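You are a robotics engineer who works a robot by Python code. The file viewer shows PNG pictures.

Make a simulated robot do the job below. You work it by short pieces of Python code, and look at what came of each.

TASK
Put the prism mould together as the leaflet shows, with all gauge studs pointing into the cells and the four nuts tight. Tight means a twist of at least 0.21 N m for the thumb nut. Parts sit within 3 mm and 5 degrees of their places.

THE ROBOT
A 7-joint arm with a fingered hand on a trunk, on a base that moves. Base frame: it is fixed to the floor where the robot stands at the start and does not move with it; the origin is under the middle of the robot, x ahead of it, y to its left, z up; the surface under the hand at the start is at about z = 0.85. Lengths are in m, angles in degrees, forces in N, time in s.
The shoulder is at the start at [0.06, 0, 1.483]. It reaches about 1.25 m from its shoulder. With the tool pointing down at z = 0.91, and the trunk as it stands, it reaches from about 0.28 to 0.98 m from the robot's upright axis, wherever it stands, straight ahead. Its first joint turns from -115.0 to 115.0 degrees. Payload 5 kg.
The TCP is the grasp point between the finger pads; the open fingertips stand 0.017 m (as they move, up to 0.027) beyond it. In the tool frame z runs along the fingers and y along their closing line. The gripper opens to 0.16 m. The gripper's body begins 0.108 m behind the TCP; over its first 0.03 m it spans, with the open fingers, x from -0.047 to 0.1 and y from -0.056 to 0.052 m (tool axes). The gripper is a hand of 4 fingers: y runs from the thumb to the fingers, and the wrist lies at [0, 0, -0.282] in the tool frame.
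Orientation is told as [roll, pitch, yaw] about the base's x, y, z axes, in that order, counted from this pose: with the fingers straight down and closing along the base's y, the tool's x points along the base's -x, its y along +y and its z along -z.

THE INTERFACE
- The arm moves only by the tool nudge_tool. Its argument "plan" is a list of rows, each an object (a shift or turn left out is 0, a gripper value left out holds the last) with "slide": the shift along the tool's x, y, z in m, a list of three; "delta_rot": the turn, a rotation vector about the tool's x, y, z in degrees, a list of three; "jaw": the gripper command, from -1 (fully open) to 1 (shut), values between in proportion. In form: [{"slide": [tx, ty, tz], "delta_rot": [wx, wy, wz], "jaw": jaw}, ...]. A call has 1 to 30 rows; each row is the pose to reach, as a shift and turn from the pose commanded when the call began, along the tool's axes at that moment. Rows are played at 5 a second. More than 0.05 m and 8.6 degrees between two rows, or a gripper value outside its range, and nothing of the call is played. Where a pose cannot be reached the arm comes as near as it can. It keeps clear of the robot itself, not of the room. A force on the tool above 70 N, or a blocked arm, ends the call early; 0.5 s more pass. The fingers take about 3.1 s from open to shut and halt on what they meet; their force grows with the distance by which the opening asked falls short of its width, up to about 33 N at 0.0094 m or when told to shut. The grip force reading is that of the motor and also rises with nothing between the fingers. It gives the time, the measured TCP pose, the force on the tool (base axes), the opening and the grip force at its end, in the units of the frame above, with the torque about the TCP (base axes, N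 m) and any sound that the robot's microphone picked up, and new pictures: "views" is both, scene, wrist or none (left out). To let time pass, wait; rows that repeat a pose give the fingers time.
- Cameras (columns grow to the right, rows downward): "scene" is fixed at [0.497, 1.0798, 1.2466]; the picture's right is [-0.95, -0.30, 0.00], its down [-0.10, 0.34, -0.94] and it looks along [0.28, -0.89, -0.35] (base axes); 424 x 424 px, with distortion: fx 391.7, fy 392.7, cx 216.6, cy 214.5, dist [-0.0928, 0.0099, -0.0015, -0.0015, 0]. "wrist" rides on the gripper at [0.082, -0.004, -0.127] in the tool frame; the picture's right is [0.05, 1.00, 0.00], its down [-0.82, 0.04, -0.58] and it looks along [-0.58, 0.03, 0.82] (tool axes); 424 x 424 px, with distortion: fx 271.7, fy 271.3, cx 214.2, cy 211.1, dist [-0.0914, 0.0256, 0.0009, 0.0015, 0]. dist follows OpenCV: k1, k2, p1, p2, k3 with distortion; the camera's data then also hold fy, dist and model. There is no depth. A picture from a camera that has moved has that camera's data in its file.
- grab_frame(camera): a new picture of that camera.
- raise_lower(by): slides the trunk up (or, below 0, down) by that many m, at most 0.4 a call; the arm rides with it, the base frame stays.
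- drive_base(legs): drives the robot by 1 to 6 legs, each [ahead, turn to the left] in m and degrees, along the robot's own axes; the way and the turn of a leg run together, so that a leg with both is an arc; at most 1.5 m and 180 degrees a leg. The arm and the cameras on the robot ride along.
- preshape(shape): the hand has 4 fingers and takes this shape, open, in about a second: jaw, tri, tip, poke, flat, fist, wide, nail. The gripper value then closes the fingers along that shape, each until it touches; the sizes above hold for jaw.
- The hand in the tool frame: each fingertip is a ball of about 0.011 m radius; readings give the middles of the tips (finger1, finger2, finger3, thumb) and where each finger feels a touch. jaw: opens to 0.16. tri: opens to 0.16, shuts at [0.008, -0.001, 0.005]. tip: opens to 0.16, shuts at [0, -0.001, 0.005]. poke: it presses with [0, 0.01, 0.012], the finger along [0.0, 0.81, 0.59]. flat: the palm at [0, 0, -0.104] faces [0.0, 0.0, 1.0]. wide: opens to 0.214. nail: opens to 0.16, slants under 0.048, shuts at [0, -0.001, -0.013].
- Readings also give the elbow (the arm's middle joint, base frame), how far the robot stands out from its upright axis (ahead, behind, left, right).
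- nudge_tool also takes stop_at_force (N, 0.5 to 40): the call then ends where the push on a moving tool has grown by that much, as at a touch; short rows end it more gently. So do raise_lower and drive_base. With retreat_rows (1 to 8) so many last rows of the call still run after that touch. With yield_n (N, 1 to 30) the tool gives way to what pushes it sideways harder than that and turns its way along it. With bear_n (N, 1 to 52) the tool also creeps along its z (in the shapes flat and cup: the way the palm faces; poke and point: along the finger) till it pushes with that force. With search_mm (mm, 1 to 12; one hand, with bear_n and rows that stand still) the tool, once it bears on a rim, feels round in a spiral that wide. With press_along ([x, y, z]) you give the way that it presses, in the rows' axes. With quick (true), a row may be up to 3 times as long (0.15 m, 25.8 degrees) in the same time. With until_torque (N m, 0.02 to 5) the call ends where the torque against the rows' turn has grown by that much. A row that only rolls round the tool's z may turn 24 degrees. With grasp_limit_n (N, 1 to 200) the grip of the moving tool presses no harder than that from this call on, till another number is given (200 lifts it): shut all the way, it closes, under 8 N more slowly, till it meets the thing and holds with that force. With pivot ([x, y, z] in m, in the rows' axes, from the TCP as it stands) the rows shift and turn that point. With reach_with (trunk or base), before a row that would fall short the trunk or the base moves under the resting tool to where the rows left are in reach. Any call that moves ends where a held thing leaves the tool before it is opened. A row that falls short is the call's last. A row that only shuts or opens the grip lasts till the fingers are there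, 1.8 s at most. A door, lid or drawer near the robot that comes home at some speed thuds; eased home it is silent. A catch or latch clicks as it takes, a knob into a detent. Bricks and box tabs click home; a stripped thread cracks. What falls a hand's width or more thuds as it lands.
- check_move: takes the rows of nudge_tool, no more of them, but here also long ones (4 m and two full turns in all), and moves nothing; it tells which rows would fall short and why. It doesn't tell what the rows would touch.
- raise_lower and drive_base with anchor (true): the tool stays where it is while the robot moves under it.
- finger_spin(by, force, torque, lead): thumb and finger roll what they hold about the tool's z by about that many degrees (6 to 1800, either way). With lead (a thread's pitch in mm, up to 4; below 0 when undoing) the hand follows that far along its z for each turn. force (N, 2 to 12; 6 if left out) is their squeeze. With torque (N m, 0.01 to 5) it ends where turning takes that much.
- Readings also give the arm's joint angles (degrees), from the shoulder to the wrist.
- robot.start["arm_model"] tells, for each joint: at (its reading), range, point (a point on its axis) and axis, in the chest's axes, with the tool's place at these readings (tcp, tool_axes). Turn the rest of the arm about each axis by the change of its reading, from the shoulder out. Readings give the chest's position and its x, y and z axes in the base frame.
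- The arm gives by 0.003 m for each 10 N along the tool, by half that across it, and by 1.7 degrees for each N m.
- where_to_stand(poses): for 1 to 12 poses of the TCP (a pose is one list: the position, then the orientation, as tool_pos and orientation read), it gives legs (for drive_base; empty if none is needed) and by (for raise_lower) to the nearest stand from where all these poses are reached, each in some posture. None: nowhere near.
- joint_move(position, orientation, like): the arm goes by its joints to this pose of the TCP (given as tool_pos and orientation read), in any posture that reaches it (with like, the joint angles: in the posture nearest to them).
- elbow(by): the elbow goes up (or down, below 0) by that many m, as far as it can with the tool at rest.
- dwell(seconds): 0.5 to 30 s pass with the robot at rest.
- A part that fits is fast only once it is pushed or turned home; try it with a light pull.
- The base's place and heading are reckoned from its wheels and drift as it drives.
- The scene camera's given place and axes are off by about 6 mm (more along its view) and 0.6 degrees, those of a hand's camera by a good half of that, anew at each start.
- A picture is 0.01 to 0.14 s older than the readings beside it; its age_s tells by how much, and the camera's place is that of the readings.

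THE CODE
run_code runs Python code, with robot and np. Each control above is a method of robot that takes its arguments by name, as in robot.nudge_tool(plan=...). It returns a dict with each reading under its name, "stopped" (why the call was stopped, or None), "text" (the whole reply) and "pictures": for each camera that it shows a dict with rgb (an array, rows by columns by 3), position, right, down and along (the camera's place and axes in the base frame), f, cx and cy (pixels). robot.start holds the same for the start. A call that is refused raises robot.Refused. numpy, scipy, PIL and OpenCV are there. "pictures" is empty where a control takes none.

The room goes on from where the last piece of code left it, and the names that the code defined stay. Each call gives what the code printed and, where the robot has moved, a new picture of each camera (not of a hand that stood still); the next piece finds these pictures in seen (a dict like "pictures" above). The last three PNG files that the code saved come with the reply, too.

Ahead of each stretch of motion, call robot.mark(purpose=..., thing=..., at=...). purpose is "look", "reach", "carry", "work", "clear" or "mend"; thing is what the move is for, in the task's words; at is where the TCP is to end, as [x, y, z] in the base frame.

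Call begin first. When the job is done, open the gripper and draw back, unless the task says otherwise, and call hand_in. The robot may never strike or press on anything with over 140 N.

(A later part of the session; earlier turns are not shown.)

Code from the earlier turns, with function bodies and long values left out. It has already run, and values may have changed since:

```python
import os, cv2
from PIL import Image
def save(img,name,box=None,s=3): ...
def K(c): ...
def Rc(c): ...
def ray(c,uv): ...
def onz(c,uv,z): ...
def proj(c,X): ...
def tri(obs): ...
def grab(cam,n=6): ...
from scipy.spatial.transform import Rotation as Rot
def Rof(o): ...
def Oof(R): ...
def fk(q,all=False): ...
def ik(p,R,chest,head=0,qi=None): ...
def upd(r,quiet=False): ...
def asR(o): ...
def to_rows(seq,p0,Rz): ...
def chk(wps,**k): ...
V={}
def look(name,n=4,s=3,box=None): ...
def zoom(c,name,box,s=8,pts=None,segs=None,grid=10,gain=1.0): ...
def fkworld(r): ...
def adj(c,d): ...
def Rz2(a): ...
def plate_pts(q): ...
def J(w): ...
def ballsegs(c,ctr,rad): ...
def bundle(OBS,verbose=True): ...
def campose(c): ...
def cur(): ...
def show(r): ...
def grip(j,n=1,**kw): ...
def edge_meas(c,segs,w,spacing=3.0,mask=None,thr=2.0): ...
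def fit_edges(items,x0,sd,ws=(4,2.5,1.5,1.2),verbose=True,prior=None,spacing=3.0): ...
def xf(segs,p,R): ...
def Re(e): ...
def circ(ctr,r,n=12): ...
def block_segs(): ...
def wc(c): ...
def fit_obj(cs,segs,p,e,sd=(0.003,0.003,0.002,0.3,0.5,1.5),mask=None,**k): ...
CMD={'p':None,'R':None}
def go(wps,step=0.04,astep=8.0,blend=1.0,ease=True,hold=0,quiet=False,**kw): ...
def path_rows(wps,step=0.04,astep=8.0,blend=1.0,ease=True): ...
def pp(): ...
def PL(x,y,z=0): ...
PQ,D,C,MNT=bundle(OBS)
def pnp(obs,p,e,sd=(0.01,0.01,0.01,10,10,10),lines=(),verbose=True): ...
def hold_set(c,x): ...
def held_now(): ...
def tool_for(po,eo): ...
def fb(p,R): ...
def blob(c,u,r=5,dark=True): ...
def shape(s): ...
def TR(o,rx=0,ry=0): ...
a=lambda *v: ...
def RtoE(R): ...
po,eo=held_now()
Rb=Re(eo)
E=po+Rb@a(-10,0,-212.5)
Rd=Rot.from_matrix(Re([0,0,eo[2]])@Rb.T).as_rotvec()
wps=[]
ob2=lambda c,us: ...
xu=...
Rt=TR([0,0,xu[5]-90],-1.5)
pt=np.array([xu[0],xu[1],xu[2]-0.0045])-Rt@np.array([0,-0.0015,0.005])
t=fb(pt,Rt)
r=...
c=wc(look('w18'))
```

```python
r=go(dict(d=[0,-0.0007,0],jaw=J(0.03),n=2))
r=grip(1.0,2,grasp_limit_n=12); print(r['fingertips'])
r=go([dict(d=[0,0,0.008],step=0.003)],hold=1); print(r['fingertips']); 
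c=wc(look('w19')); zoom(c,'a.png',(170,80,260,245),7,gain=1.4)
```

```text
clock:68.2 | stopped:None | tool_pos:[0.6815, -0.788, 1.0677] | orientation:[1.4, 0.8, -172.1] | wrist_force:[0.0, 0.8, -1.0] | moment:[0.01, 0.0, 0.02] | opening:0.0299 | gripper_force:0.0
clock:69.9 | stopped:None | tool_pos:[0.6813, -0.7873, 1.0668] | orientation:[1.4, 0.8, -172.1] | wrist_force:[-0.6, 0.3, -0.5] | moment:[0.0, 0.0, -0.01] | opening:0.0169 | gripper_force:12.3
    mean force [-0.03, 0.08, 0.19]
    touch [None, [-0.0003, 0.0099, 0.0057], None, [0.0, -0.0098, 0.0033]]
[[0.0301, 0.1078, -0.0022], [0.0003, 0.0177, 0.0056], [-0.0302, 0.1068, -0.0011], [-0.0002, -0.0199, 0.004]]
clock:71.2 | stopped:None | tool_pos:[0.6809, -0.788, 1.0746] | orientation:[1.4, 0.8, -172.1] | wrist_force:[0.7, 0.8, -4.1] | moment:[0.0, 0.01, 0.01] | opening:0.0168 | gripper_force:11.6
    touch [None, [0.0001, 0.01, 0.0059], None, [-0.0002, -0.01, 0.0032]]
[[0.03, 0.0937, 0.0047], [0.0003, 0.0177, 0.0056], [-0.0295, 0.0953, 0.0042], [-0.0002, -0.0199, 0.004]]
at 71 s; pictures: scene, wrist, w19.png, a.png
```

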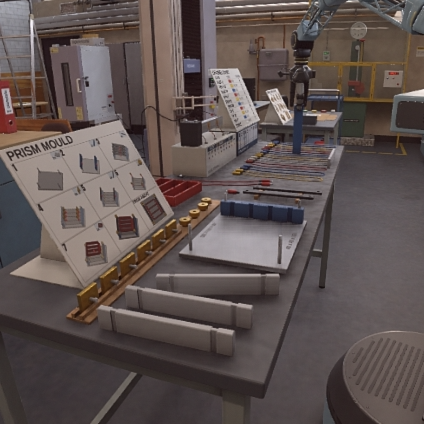

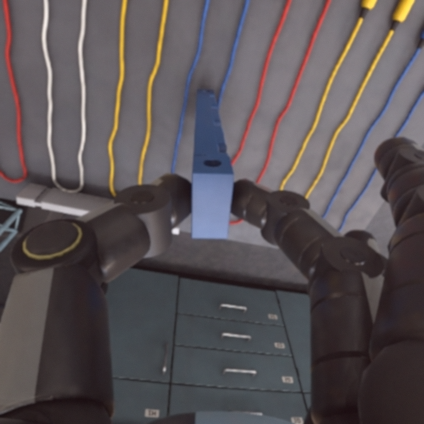

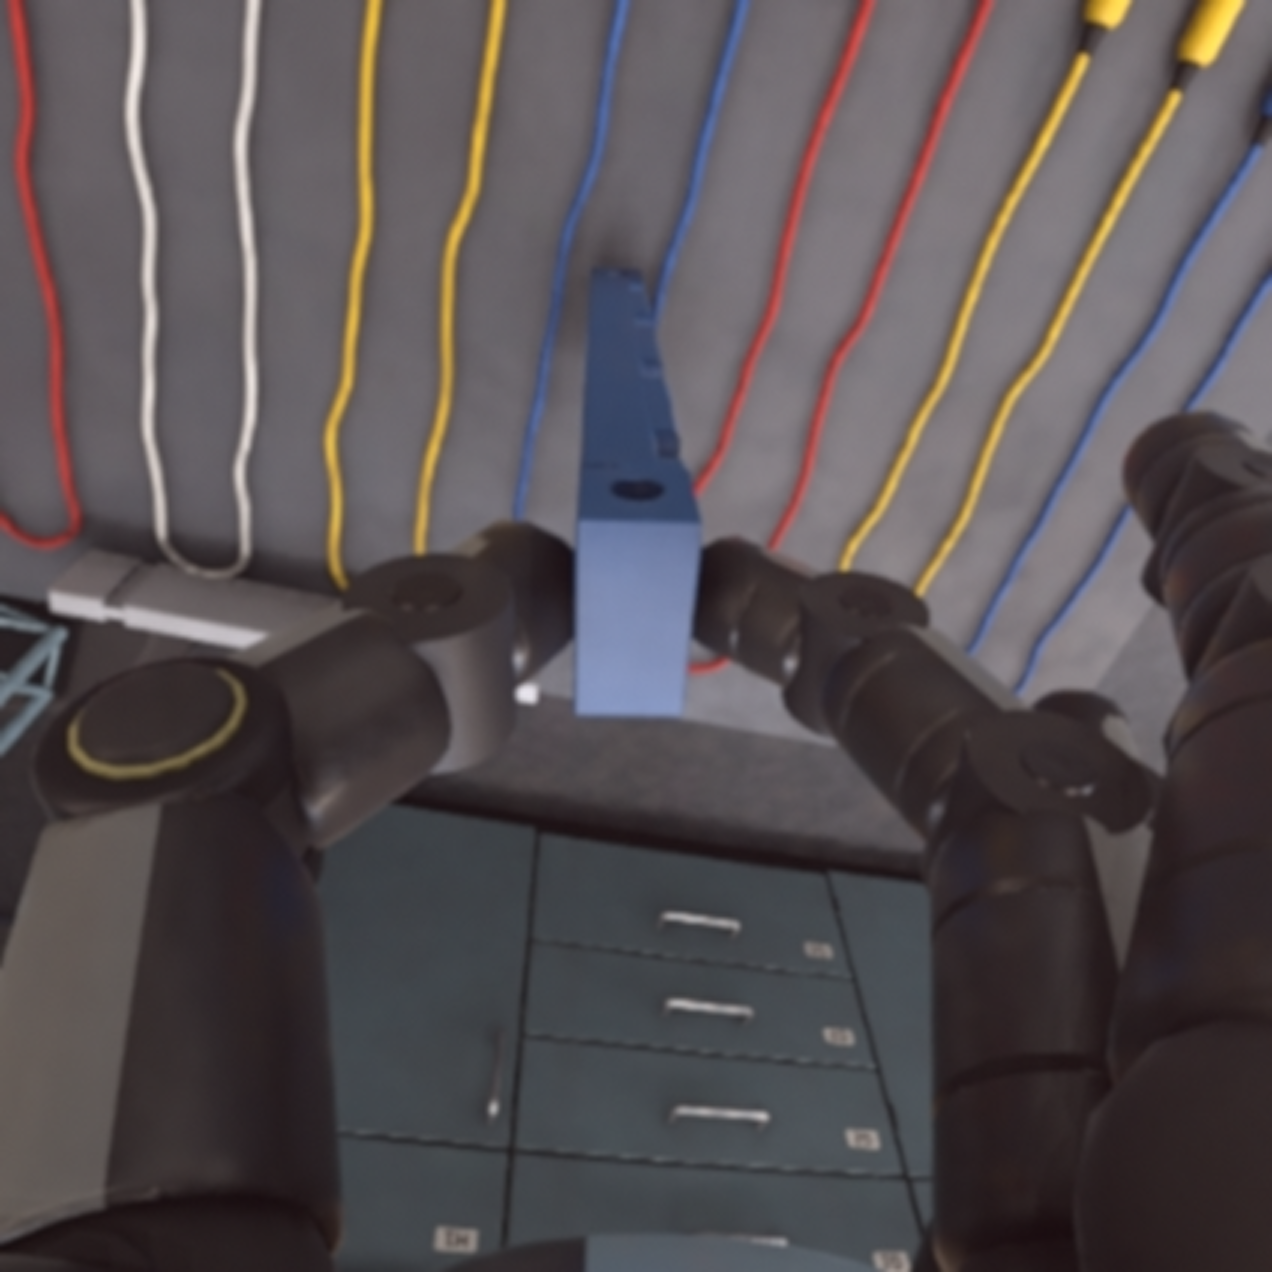

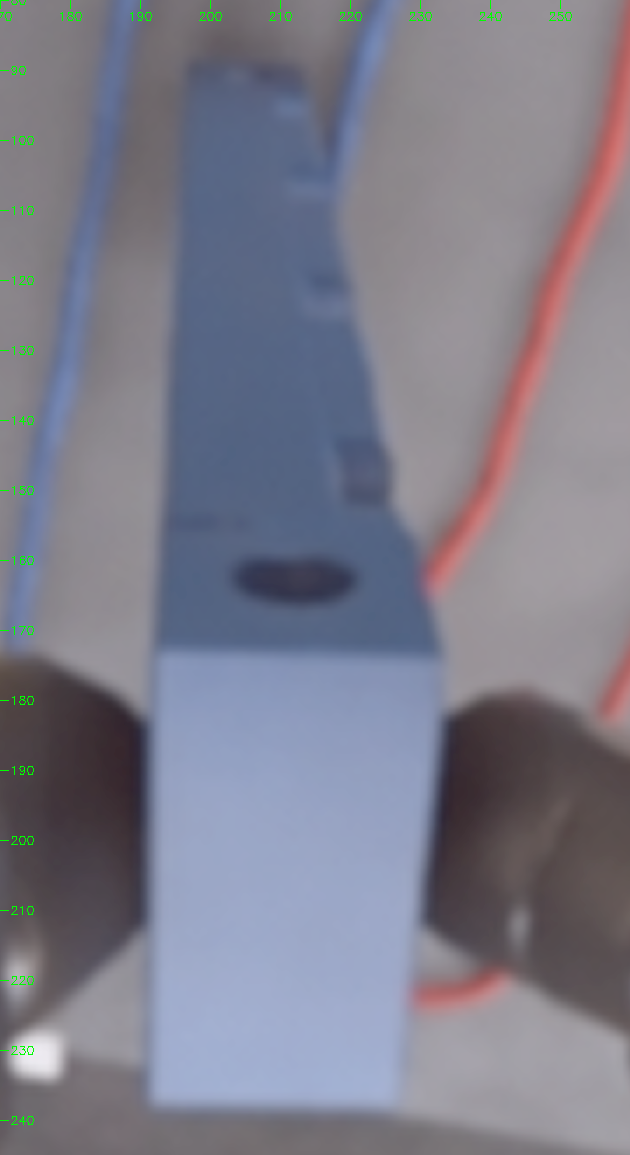

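```python
R1=Rz2(-98)@CMD['R']; z0=CMD['p'][2]
r=go([dict(p=[0.69,-0.782,z0+0.002],o=Rz2(-49)@CMD['R']),dict(p=[0.70,-0.775,z0],o=R1)],astep=6,blend=2,hold=1)
r=go([dict(d=[0,0,-0.012],step=0.0015)],stop_at_force=2.5); p,R=pp(); print(r['joint angles'])
c=wc(look('w20'))
```

```text
clock:75.5 | stopped:None | tool_pos:[0.701, -0.7753, 1.0745] | orientation:[1.3, 0.2, 89.8] | wrist_force:[0.5, 0.3, -4.7] | moment:[0.02, 0.01, -0.06] | opening:0.0168 | gripper_force:12.4
    touch [None, [0.0001, 0.0095, 0.0052], None, [-0.0003, -0.0095, 0.0034]]
clock:77.7 | stopped:stopped in row 8: the force on the tool changed by as much as was asked; the commanded pose now lies on the row's line, as far along as the tool got | tool_pos:[0.6998, -0.775, 1.0672] | orientation:[1.2, 0.3, 89.9] | wrist_force:[-0.1, 0.2, -3.6] | moment:[0.02, 0.02, 0.0] | opening:0.0168 | gripper_force:12.2
    touch [None, [-0.0003, 0.0097, 0.0064], None, [0.0, -0.0109, 0.0048]]
    stopped in row 8 the force on the tool changed by as much as was asked; the commanded pose now lies on the row's line, as far along as the tool got
pose [ 0.7011 -0.7749  1.0672] [ 1.3  0.3 89.8]  cmd [ 0.7011 -0.7749  1.0672] [ 1.3  0.3 89.8]
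[20.6, 63.1, -32.9, 56.4, 30.1, 68.2, 110.5]
at 78 s; pictures: scene, wrist, w20.png
```

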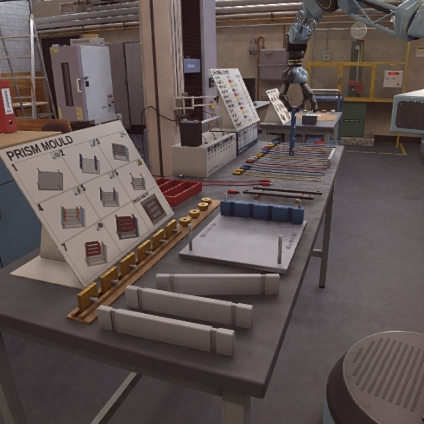

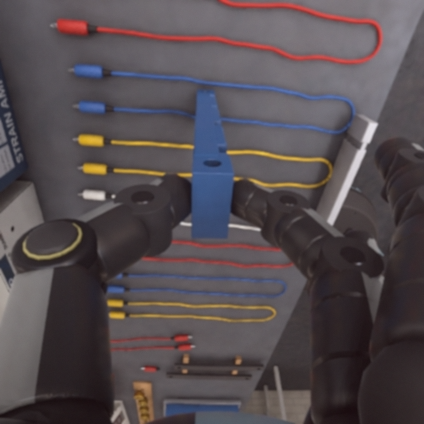

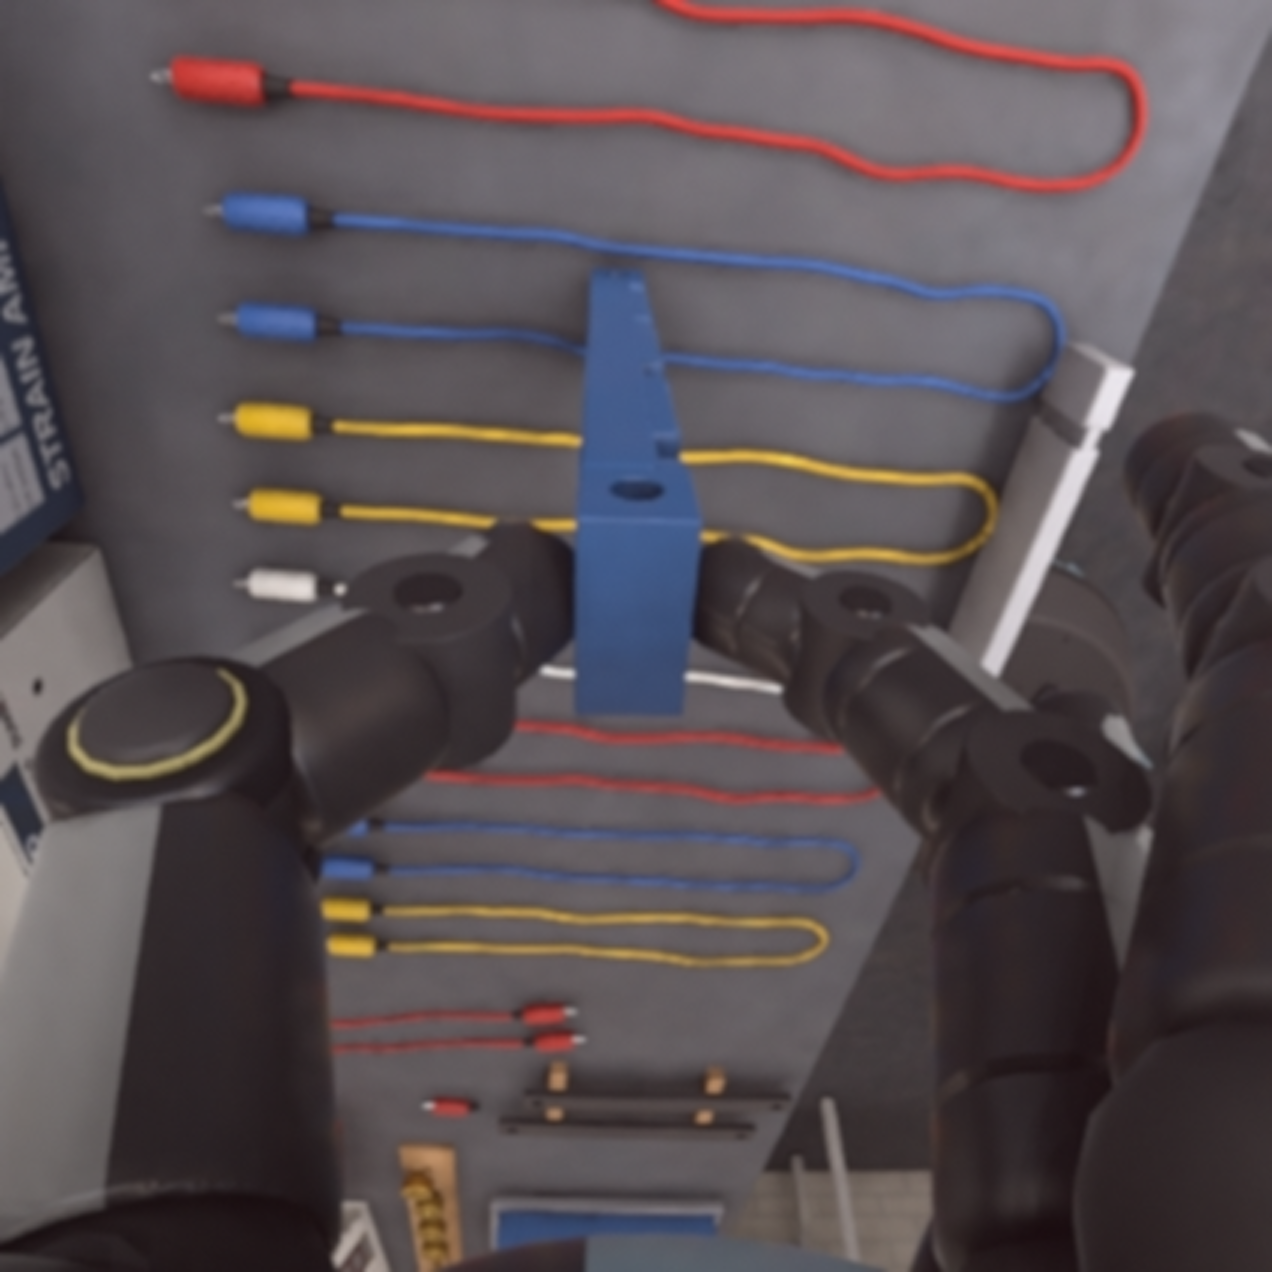

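```python
T0a=CMD['p'].copy(); Rr=0.209; a0=np.radians(-5.5)
def arcp(al,dr=-0.0012):
    al=np.radians(al); return T0a+np.array([0,(Rr+dr)*np.sin(al)-Rr*np.sin(a0),(Rr+dr)*np.cos(al)-Rr*np.cos(a0)])
r=go([dict(p=arcp(al),n=1) for al in (-4.5,-2,2,7,12,18,24,30,36,42,48,54)],ease=False,hold=0); pp(); print(r['fingertips'])
c=wc(look('w21'))
```

```text
clock:80.6 | stopped:None | tool_pos:[0.7007, -0.5879, 0.9791] | orientation:[1.2, 0.5, 89.9] | wrist_force:[0.5, 0.4, -1.4] | moment:[-0.02, 0.01, 0.01] | opening:0.0169 | gripper_force:11.8
    touch [None, [-0.0001, 0.0102, 0.0046], None, [-0.0005, -0.0099, 0.0041]]
pose [ 0.7007 -0.5881  0.9807] [ 1.17  0.45 89.95]  cmd [ 0.7011 -0.5868  0.9813] [ 1.3  0.3 89.8]
[[0.03, 0.0937, 0.0047], [0.0003, 0.0177, 0.0056], [-0.0295, 0.0953, 0.0042], [-0.0002, -0.0199, 0.004]]
at 81 s; pictures: scene, wrist, w21.png
```

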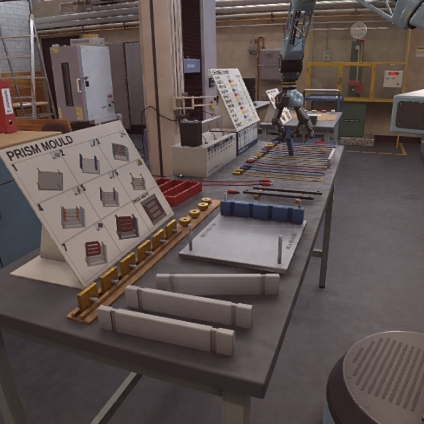

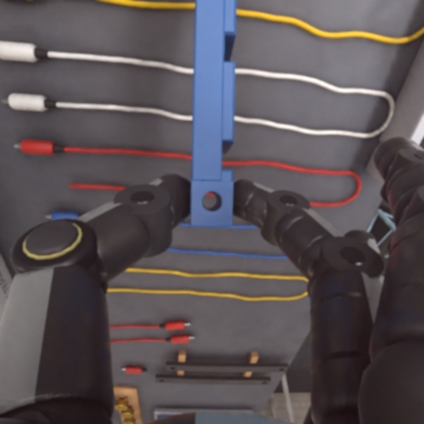

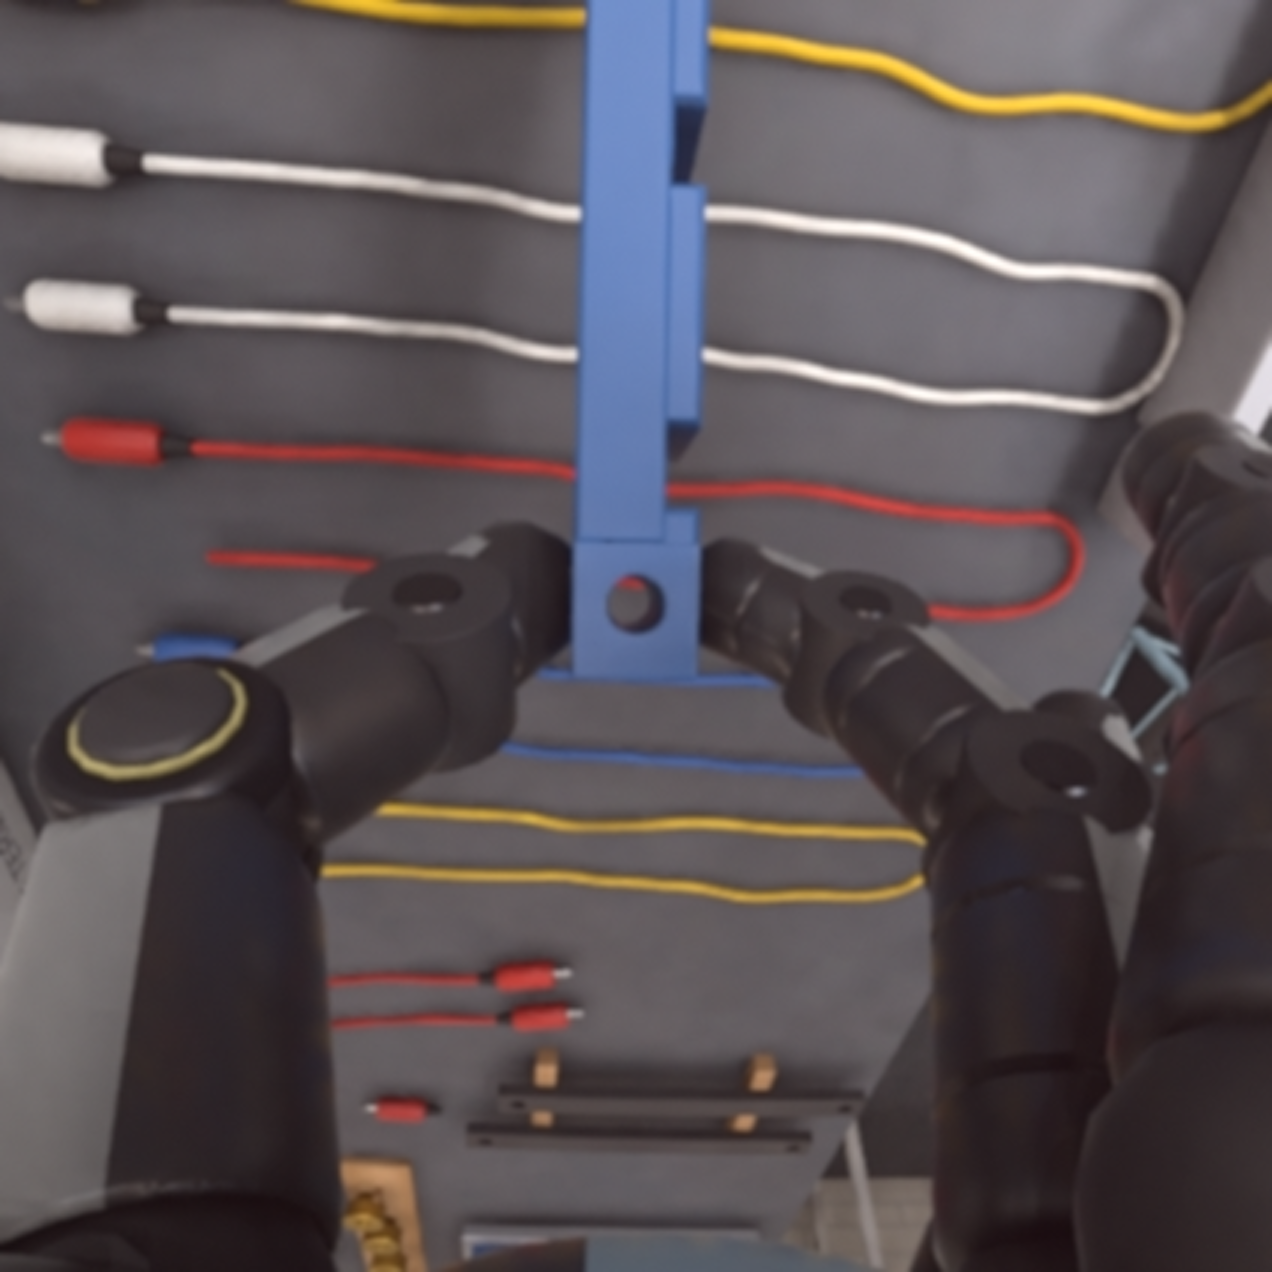

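```python
r=go([dict(p=arcp(al),n=1) for al in (59,65,71,76,79.5)],ease=False)
r=go([dict(p=arcp(81.5),step=0.004),dict(p=arcp(86),step=0.0025)],stop_at_force=4); pp(); print(r['fingertips'])
c=wc(look('w22'))
```

```text
clock:82.2 | stopped:None | tool_pos:[0.7008, -0.5524, 0.8956] | orientation:[1.2, 0.4, 89.9] | wrist_force:[0.5, 0.7, -1.6] | moment:[-0.07, 0.01, 0.03] | opening:0.0169 | gripper_force:11.9
    touch [None, [0.0001, 0.0106, 0.0061], None, [-0.0005, -0.0097, 0.0035]]
clock:84.4 | stopped:None | tool_pos:[0.7009, -0.549, 0.874] | orientation:[1.2, 0.6, 89.9] | wrist_force:[1.1, -0.7, 3.0] | moment:[-0.04, -0.04, 0.01] | opening:0.0169 | gripper_force:11.8
    touch [None, [0.0003, 0.0102, 0.0057], None, [0.0, -0.0094, 0.0046]]
pose [ 0.7014 -0.5498  0.8741] [ 1.19  0.41 89.87]  cmd [ 0.7011 -0.5476  0.8737] [ 1.3  0.3 89.8]
[[0.03, 0.0937, 0.0047], [0.0001, 0.0173, 0.0066], [-0.0295, 0.0953, 0.0042], [-0.0002, -0.0199, 0.004]]
at 84 s; pictures: scene, wrist, w22.png
```

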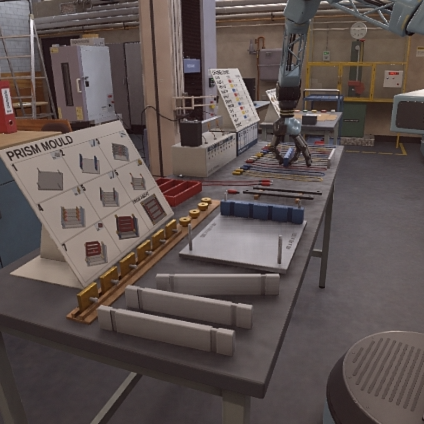

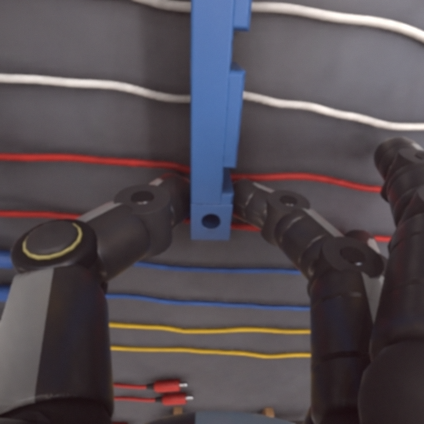

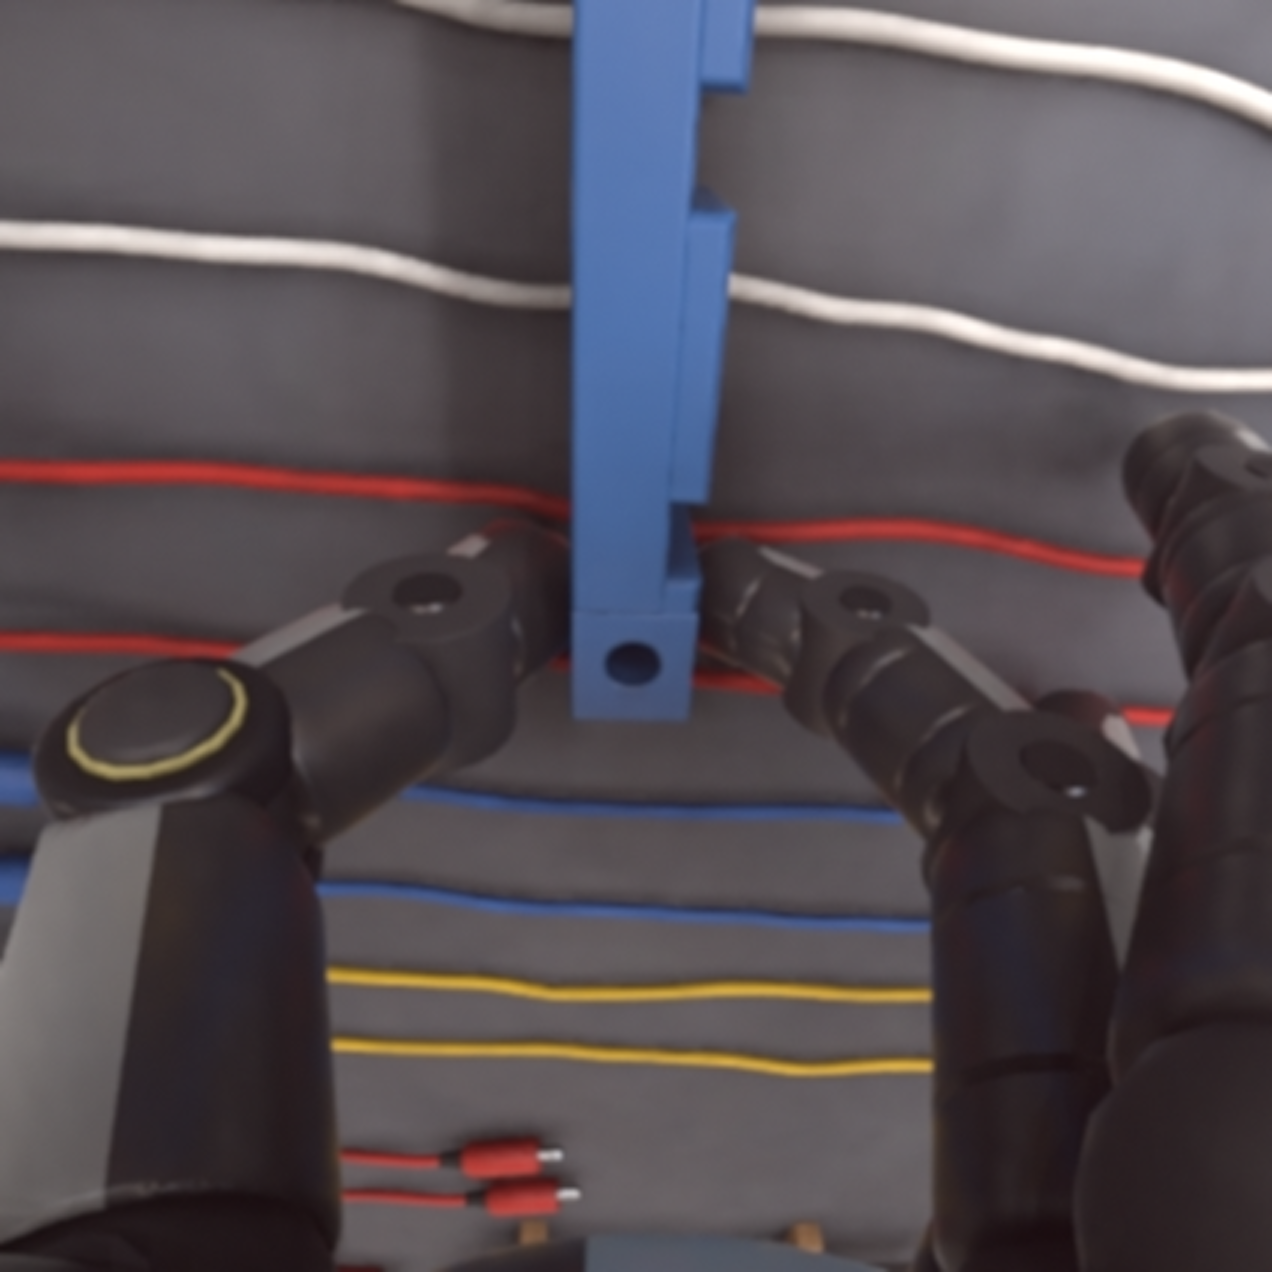

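```python
h=onz(c,blob(c,(211,221.3),12),0.8938); print(h)
grip(J(0.04))
mid=np.array([h[0]+0.0005,h[1]-0.1005,0.8938])
r=go([dict(d=[0,0,0.035],step=0.02),dict(p=[mid[0],mid[1]-0.02,0.965],step=0.03)],blend=2)
shape('jaw')
c=wc(look('w23'))
```

```text
[ 0.703  -0.5506  0.8938]
clock:86.5 | stopped:None | tool_pos:[0.7007, -0.5489, 0.8741] | orientation:[1.2, 0.3, 89.9] | wrist_force:[0.0, -0.5, 0.1] | moment:[0.04, 0.01, 0.01] | opening:0.0412 | gripper_force:0.0
    mean force [-0.09, 0.18, 0.31]
clock:88.8 | stopped:None | tool_pos:[0.7021, -0.6722, 0.9647] | orientation:[1.4, 0.4, 90.0] | wrist_force:[-0.5, -0.2, -0.3] | moment:[0.01, 0.0, 0.02] | opening:0.0414 | gripper_force:0.2
clock:89.7 | stopped:None | tool_pos:[0.7023, -0.6719, 0.9648] | orientation:[1.1, 0.2, 89.9] | wrist_force:[0.5, 0.8, -0.2] | moment:[0.01, -0.01, 0.0] | opening:0.1596 | gripper_force:0.1
[[0.0304, 0.0921, 0.0057], [0.0001, 0.0877, 0.0068], [-0.0301, 0.0917, 0.006], [-0.0002, -0.0866, 0.0064]]
at 90 s; pictures: scene, wrist, w23.png
```

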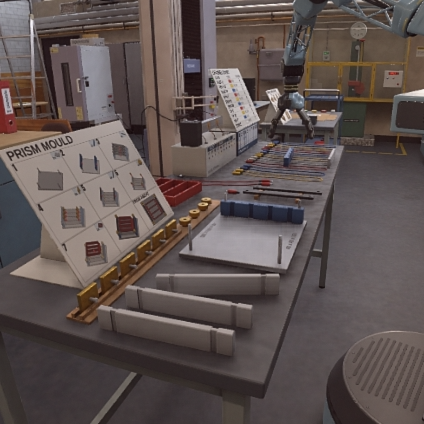

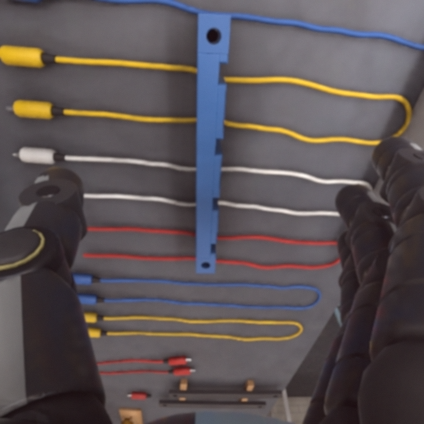

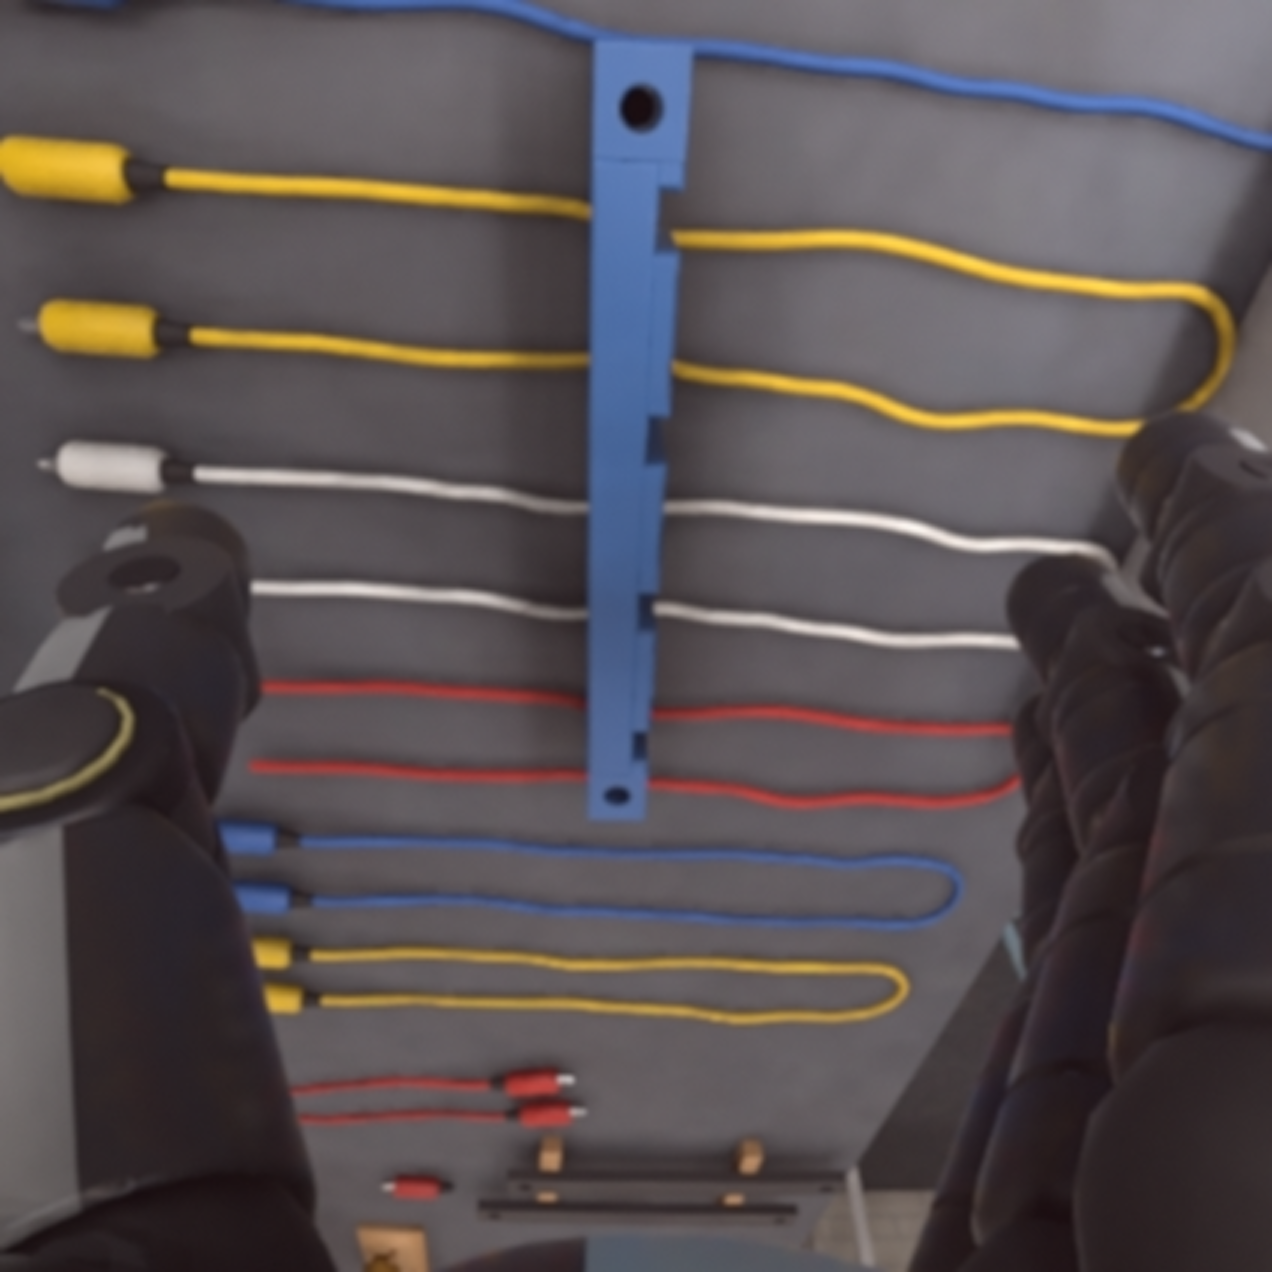

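```python
A,B=onz(c,[blob(c,(213.5,35.7),10),blob(c,(205.5,265),6)],0.8938); d=B-A; yw=np.degrees(np.arctan2(d[1],d[0])); mid=(A+B)/2; print(mid,yw,np.linalg.norm(d))
Rt=TR([0,0,yw],-3.0)
pt=mid+[0,0,-0.0135]-Rt@np.array([0,-0.0017,0.0047])
t=fb(pt,Rt)
r=go([dict(p=t['p']+[0,0,0.035],o=t['o'],jaw=J(0.07),n=7),dict(p=t['p'],jaw=J(0.036),n=4)],hold=1); p,R=pp(); print(pt)
r=grip(1.0,2,grasp_limit_n=20); print(r['fingertips'])
cA=look('w24'); xB=np.r_[mid,0,0,yw]
r=go([dict(d=[0,0,0.015],step=0.006)],hold=3); print(r['fingertips'])
cB=look('w25')
Image.fromarray(np.hstack([cv2.resize(k['rgb'][0:340,160:280],None,fx=3.5,fy=3.5,interpolation=cv2.INTER_CUBIC) for k in (cA,cB,V['w5'])])).save('a.png')
```

```text
[ 0.7034 -0.6484  0.8938] 90.79593413533968 0.201585902979433
clock:92.8 | stopped:None | tool_pos:[0.7022, -0.651, 0.884] | orientation:[3.1, 0.2, 91.0] | wrist_force:[-0.4, -0.8, -0.5] | moment:[0.0, 0.02, -0.02] | opening:0.0395 | gripper_force:1.6
pose [ 0.7019 -0.6516  0.8839] [ 3.12  0.22 90.84]  cmd [ 0.7034 -0.6492  0.8852] [ 3.15 -0.06 90.71]
[ 0.7019 -0.6484  0.8851]
clock:94.8 | stopped:None | tool_pos:[0.7021, -0.6511, 0.8835] | orientation:[3.1, 0.2, 91.1] | wrist_force:[-0.2, -0.1, -0.1] | moment:[-0.02, 0.0, 0.03] | opening:0.0161 | gripper_force:20.0
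    mean force [-0.53, -0.15, 0.28]
    touch [[0.0299, 0.0102, 0.0052], [-0.0004, 0.0096, 0.0054], [-0.0346, 0.0098, 0.0065], [0.0003, -0.0104, 0.0039]]
[[0.0305, 0.0181, 0.0053], [0.0003, 0.0185, 0.0056], [-0.0294, 0.0169, 0.0064], [0.0004, -0.0183, 0.0041]]
clock:96.3 | stopped:None | tool_pos:[0.7033, -0.6528, 0.8985] | orientation:[3.1, 0.2, 91.0] | wrist_force:[0.1, 0.9, -4.0] | moment:[-0.05, 0.01, -0.02] | opening:0.016 | gripper_force:20.3
    mean force [-0.14, -0.01, -4.39]
    touch [[0.0296, 0.01, 0.006], [-0.0001, 0.0101, 0.0056], [-0.0347, 0.0098, 0.006], [-0.0002, -0.01, 0.0038]]
[[0.0295, 0.0197, 0.0059], [0.0003, 0.0185, 0.0056], [-0.0302, 0.0163, 0.0056], [0.0004, -0.0183, 0.0041]]
at 96 s; pictures: scene, wrist, w24.png, w25.png, a.png
```

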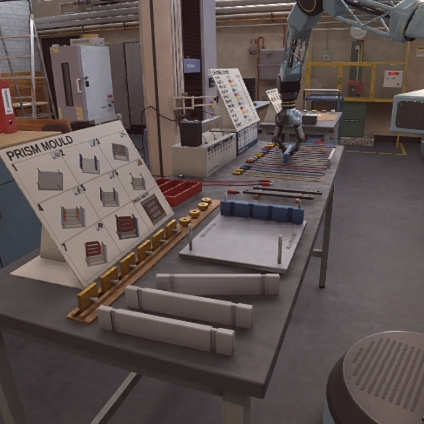

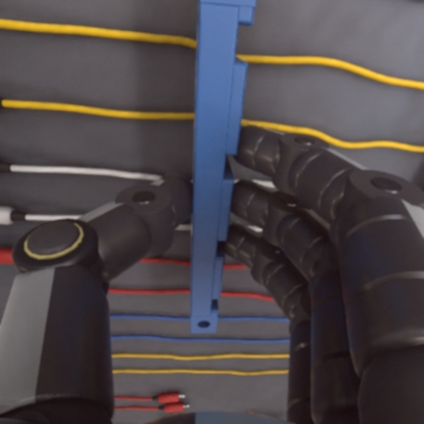

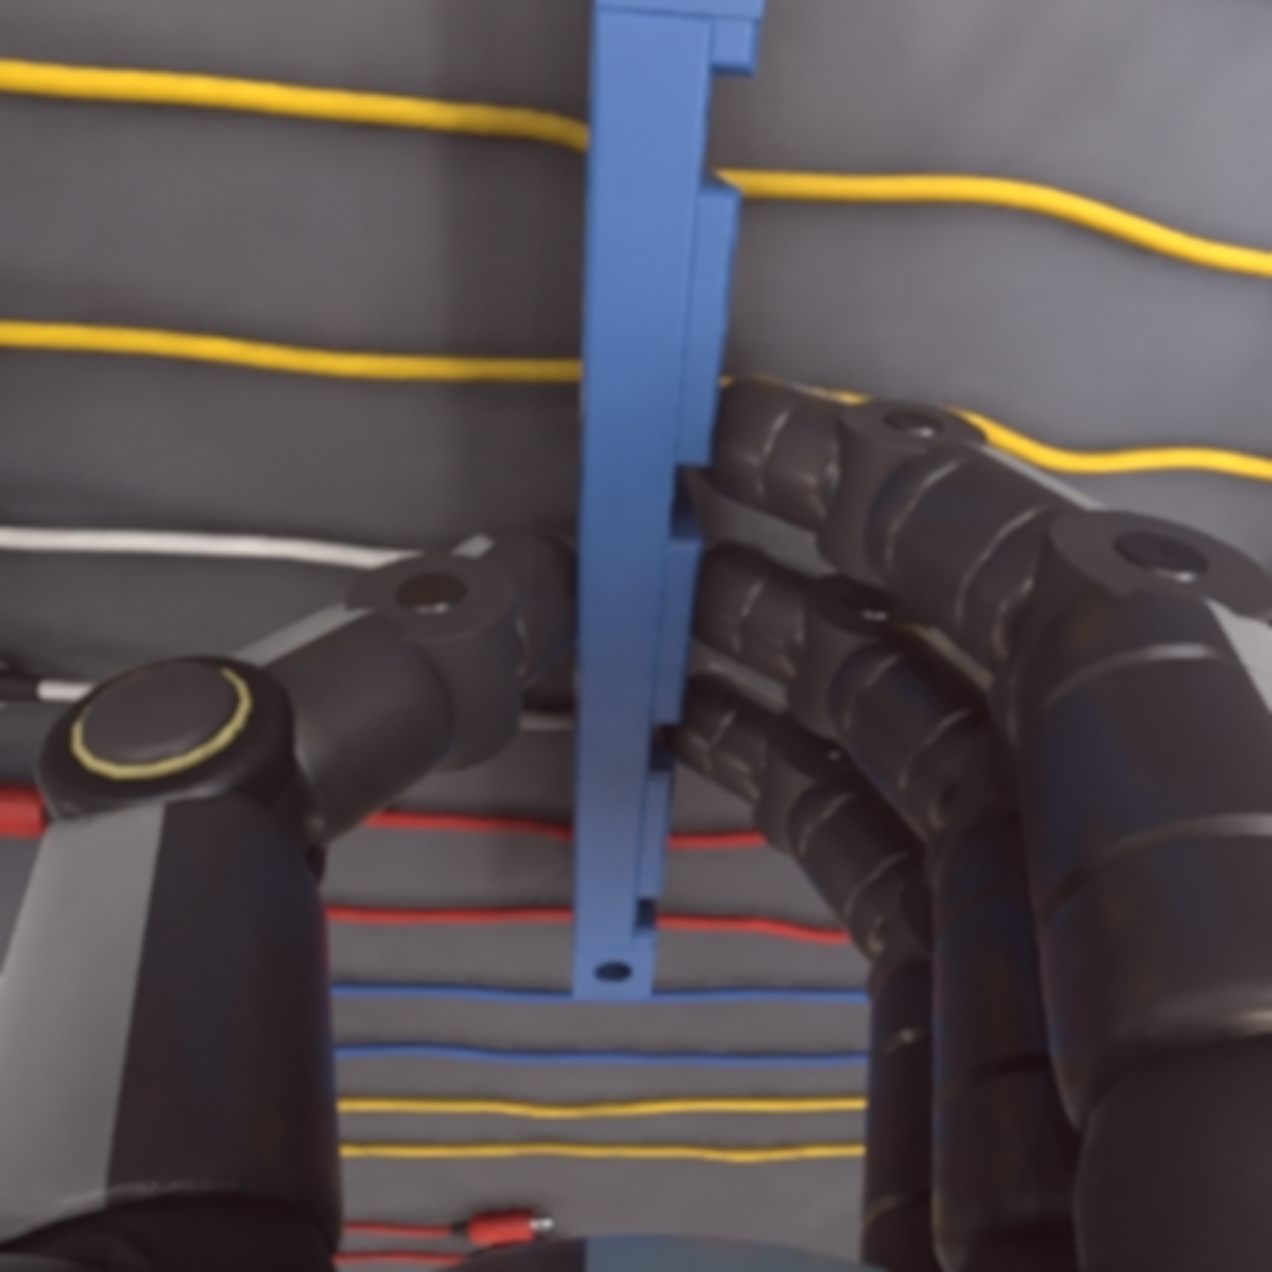

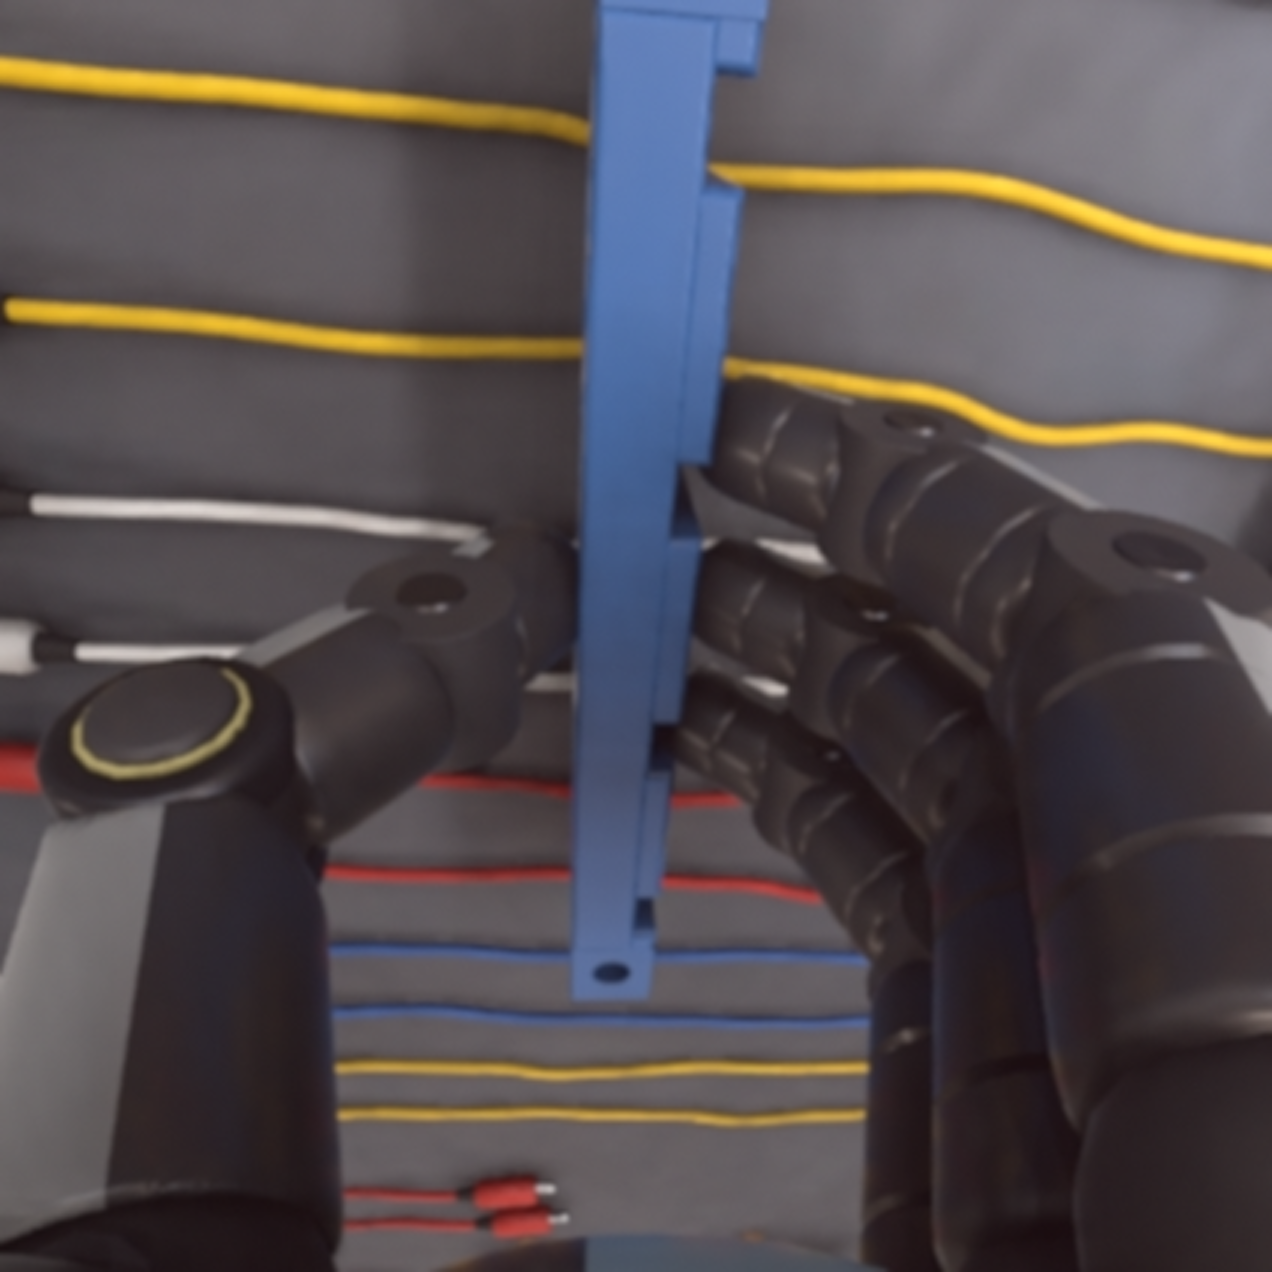

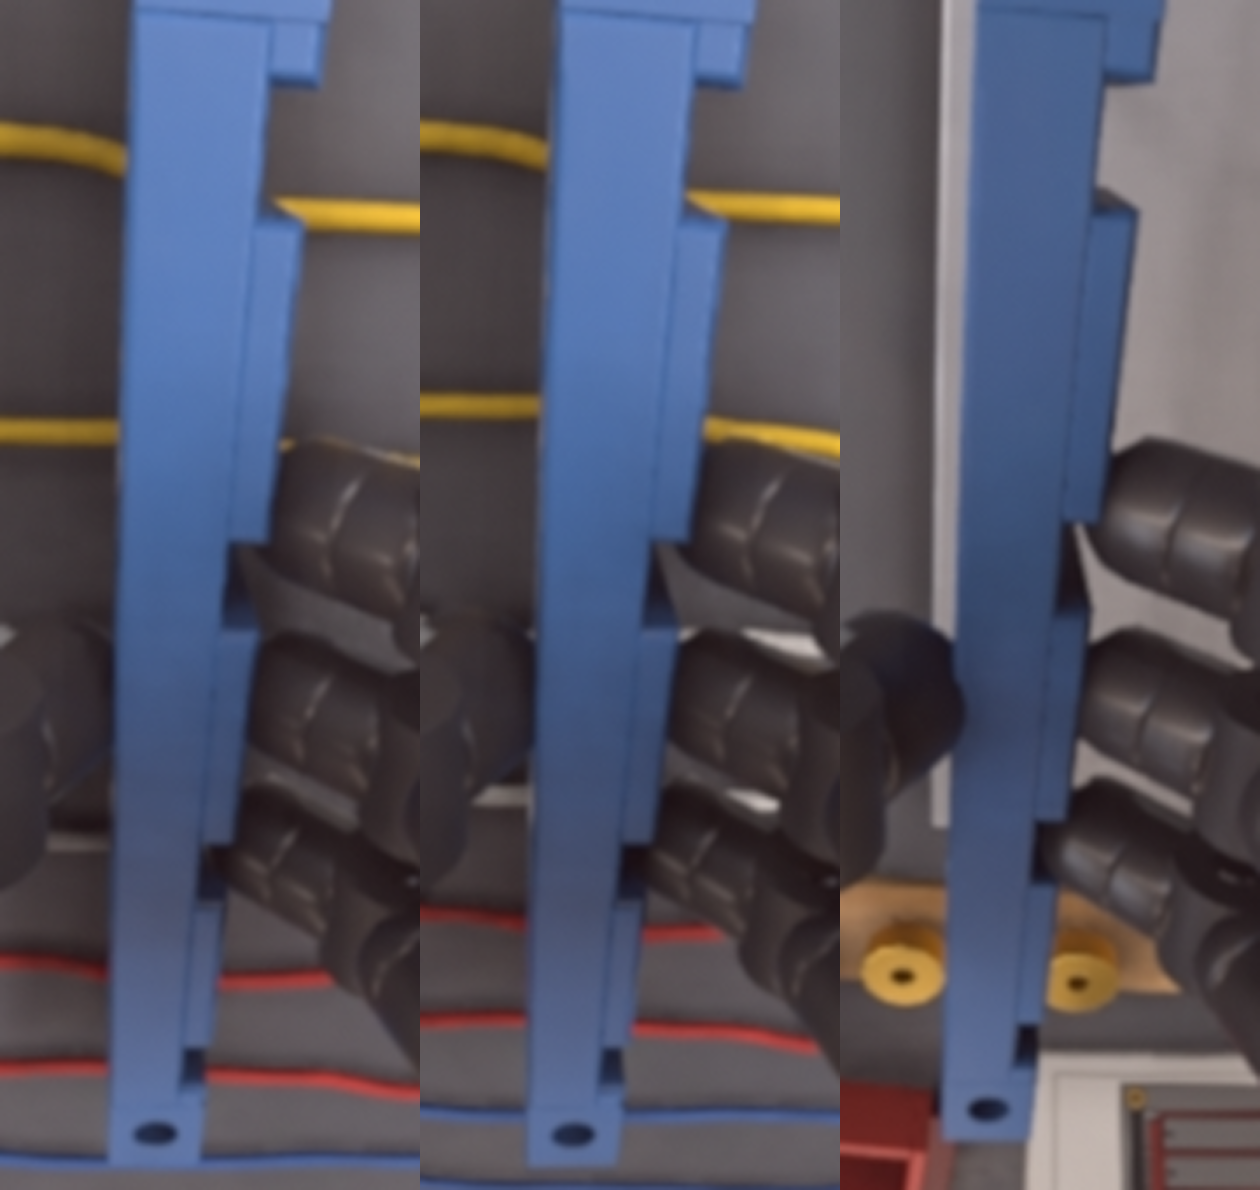

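```python
tg=PL(0,PQ[7])
robot.mark(purpose='carry',thing='second end block',at=[tg[0],tg[1],0.898])
Rt=TR([0,0,180+PQ[3]],-3.0)
wps=[dict(p=[0.703,-0.60,0.935],step=0.02),dict(p=[0.70,-0.28,0.98],o=TR([0,0,135],-3),step=0.035),dict(p=[0.695,0.2,0.98],o=Rt,step=0.04),dict(p=[tg[0]-0.002,tg[1]-0.028,0.975],step=0.025)]
chk_=robot.check_move(plan=to_rows([(np.array(w['p']),asR(w.get('o',Rt if i else CMD['R'])),1) for i,w in enumerate(wps)],CMD['p'],CMD['R'])); print(chk_['text'])
r=go(wps,blend=2.5,hold=1); pp(); print(r['joint angles'],r['elbow'])
c=wc(look('w26'))
```

```text
every row is in reach
fingertips at the last pose, as now bent (base frame): [[0.721, 0.289, 0.966], [0.691, 0.292, 0.966], [0.661, 0.295, 0.966], [0.693, 0.329, 0.966]]
clock:100.3 | stopped:None | tool_pos:[0.697, -0.1592, 0.9771] | orientation:[3.3, 0.0, 145.7] | wrist_force:[0.4, 0.6, -3.8] | moment:[0.01, 0.0, -0.02] | opening:0.016 | gripper_force:19.1
    touch [[0.0305, 0.01, 0.0055], [0.0, 0.0101, 0.005], [-0.0353, 0.0102, 0.0057], [-0.0005, -0.01, 0.0044]]
clock:104.0 | stopped:None | tool_pos:[0.691, 0.3102, 0.9712] | orientation:[3.2, -0.1, 176.3] | wrist_force:[0.2, 0.5, -4.4] | moment:[0.01, -0.01, -0.01] | opening:0.016 | gripper_force:20.3
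    touch [[0.03, 0.0096, 0.0047], [-0.0007, 0.0095, 0.005], [-0.0353, 0.0106, 0.0056], [-0.0001, -0.0105, 0.004]]
pose [0.6927 0.3105 0.9703] [  3.07  -0.15 176.3 ]  cmd [0.6951 0.3111 0.975 ] [  3.     0.   176.38]
[-70.6, 42.7, -16.6, 110.9, 17.4, 30.9, 116.2] [0.4491, 0.2294, 1.6325]
at 104 s; pictures: scene, wrist, w26.png
```

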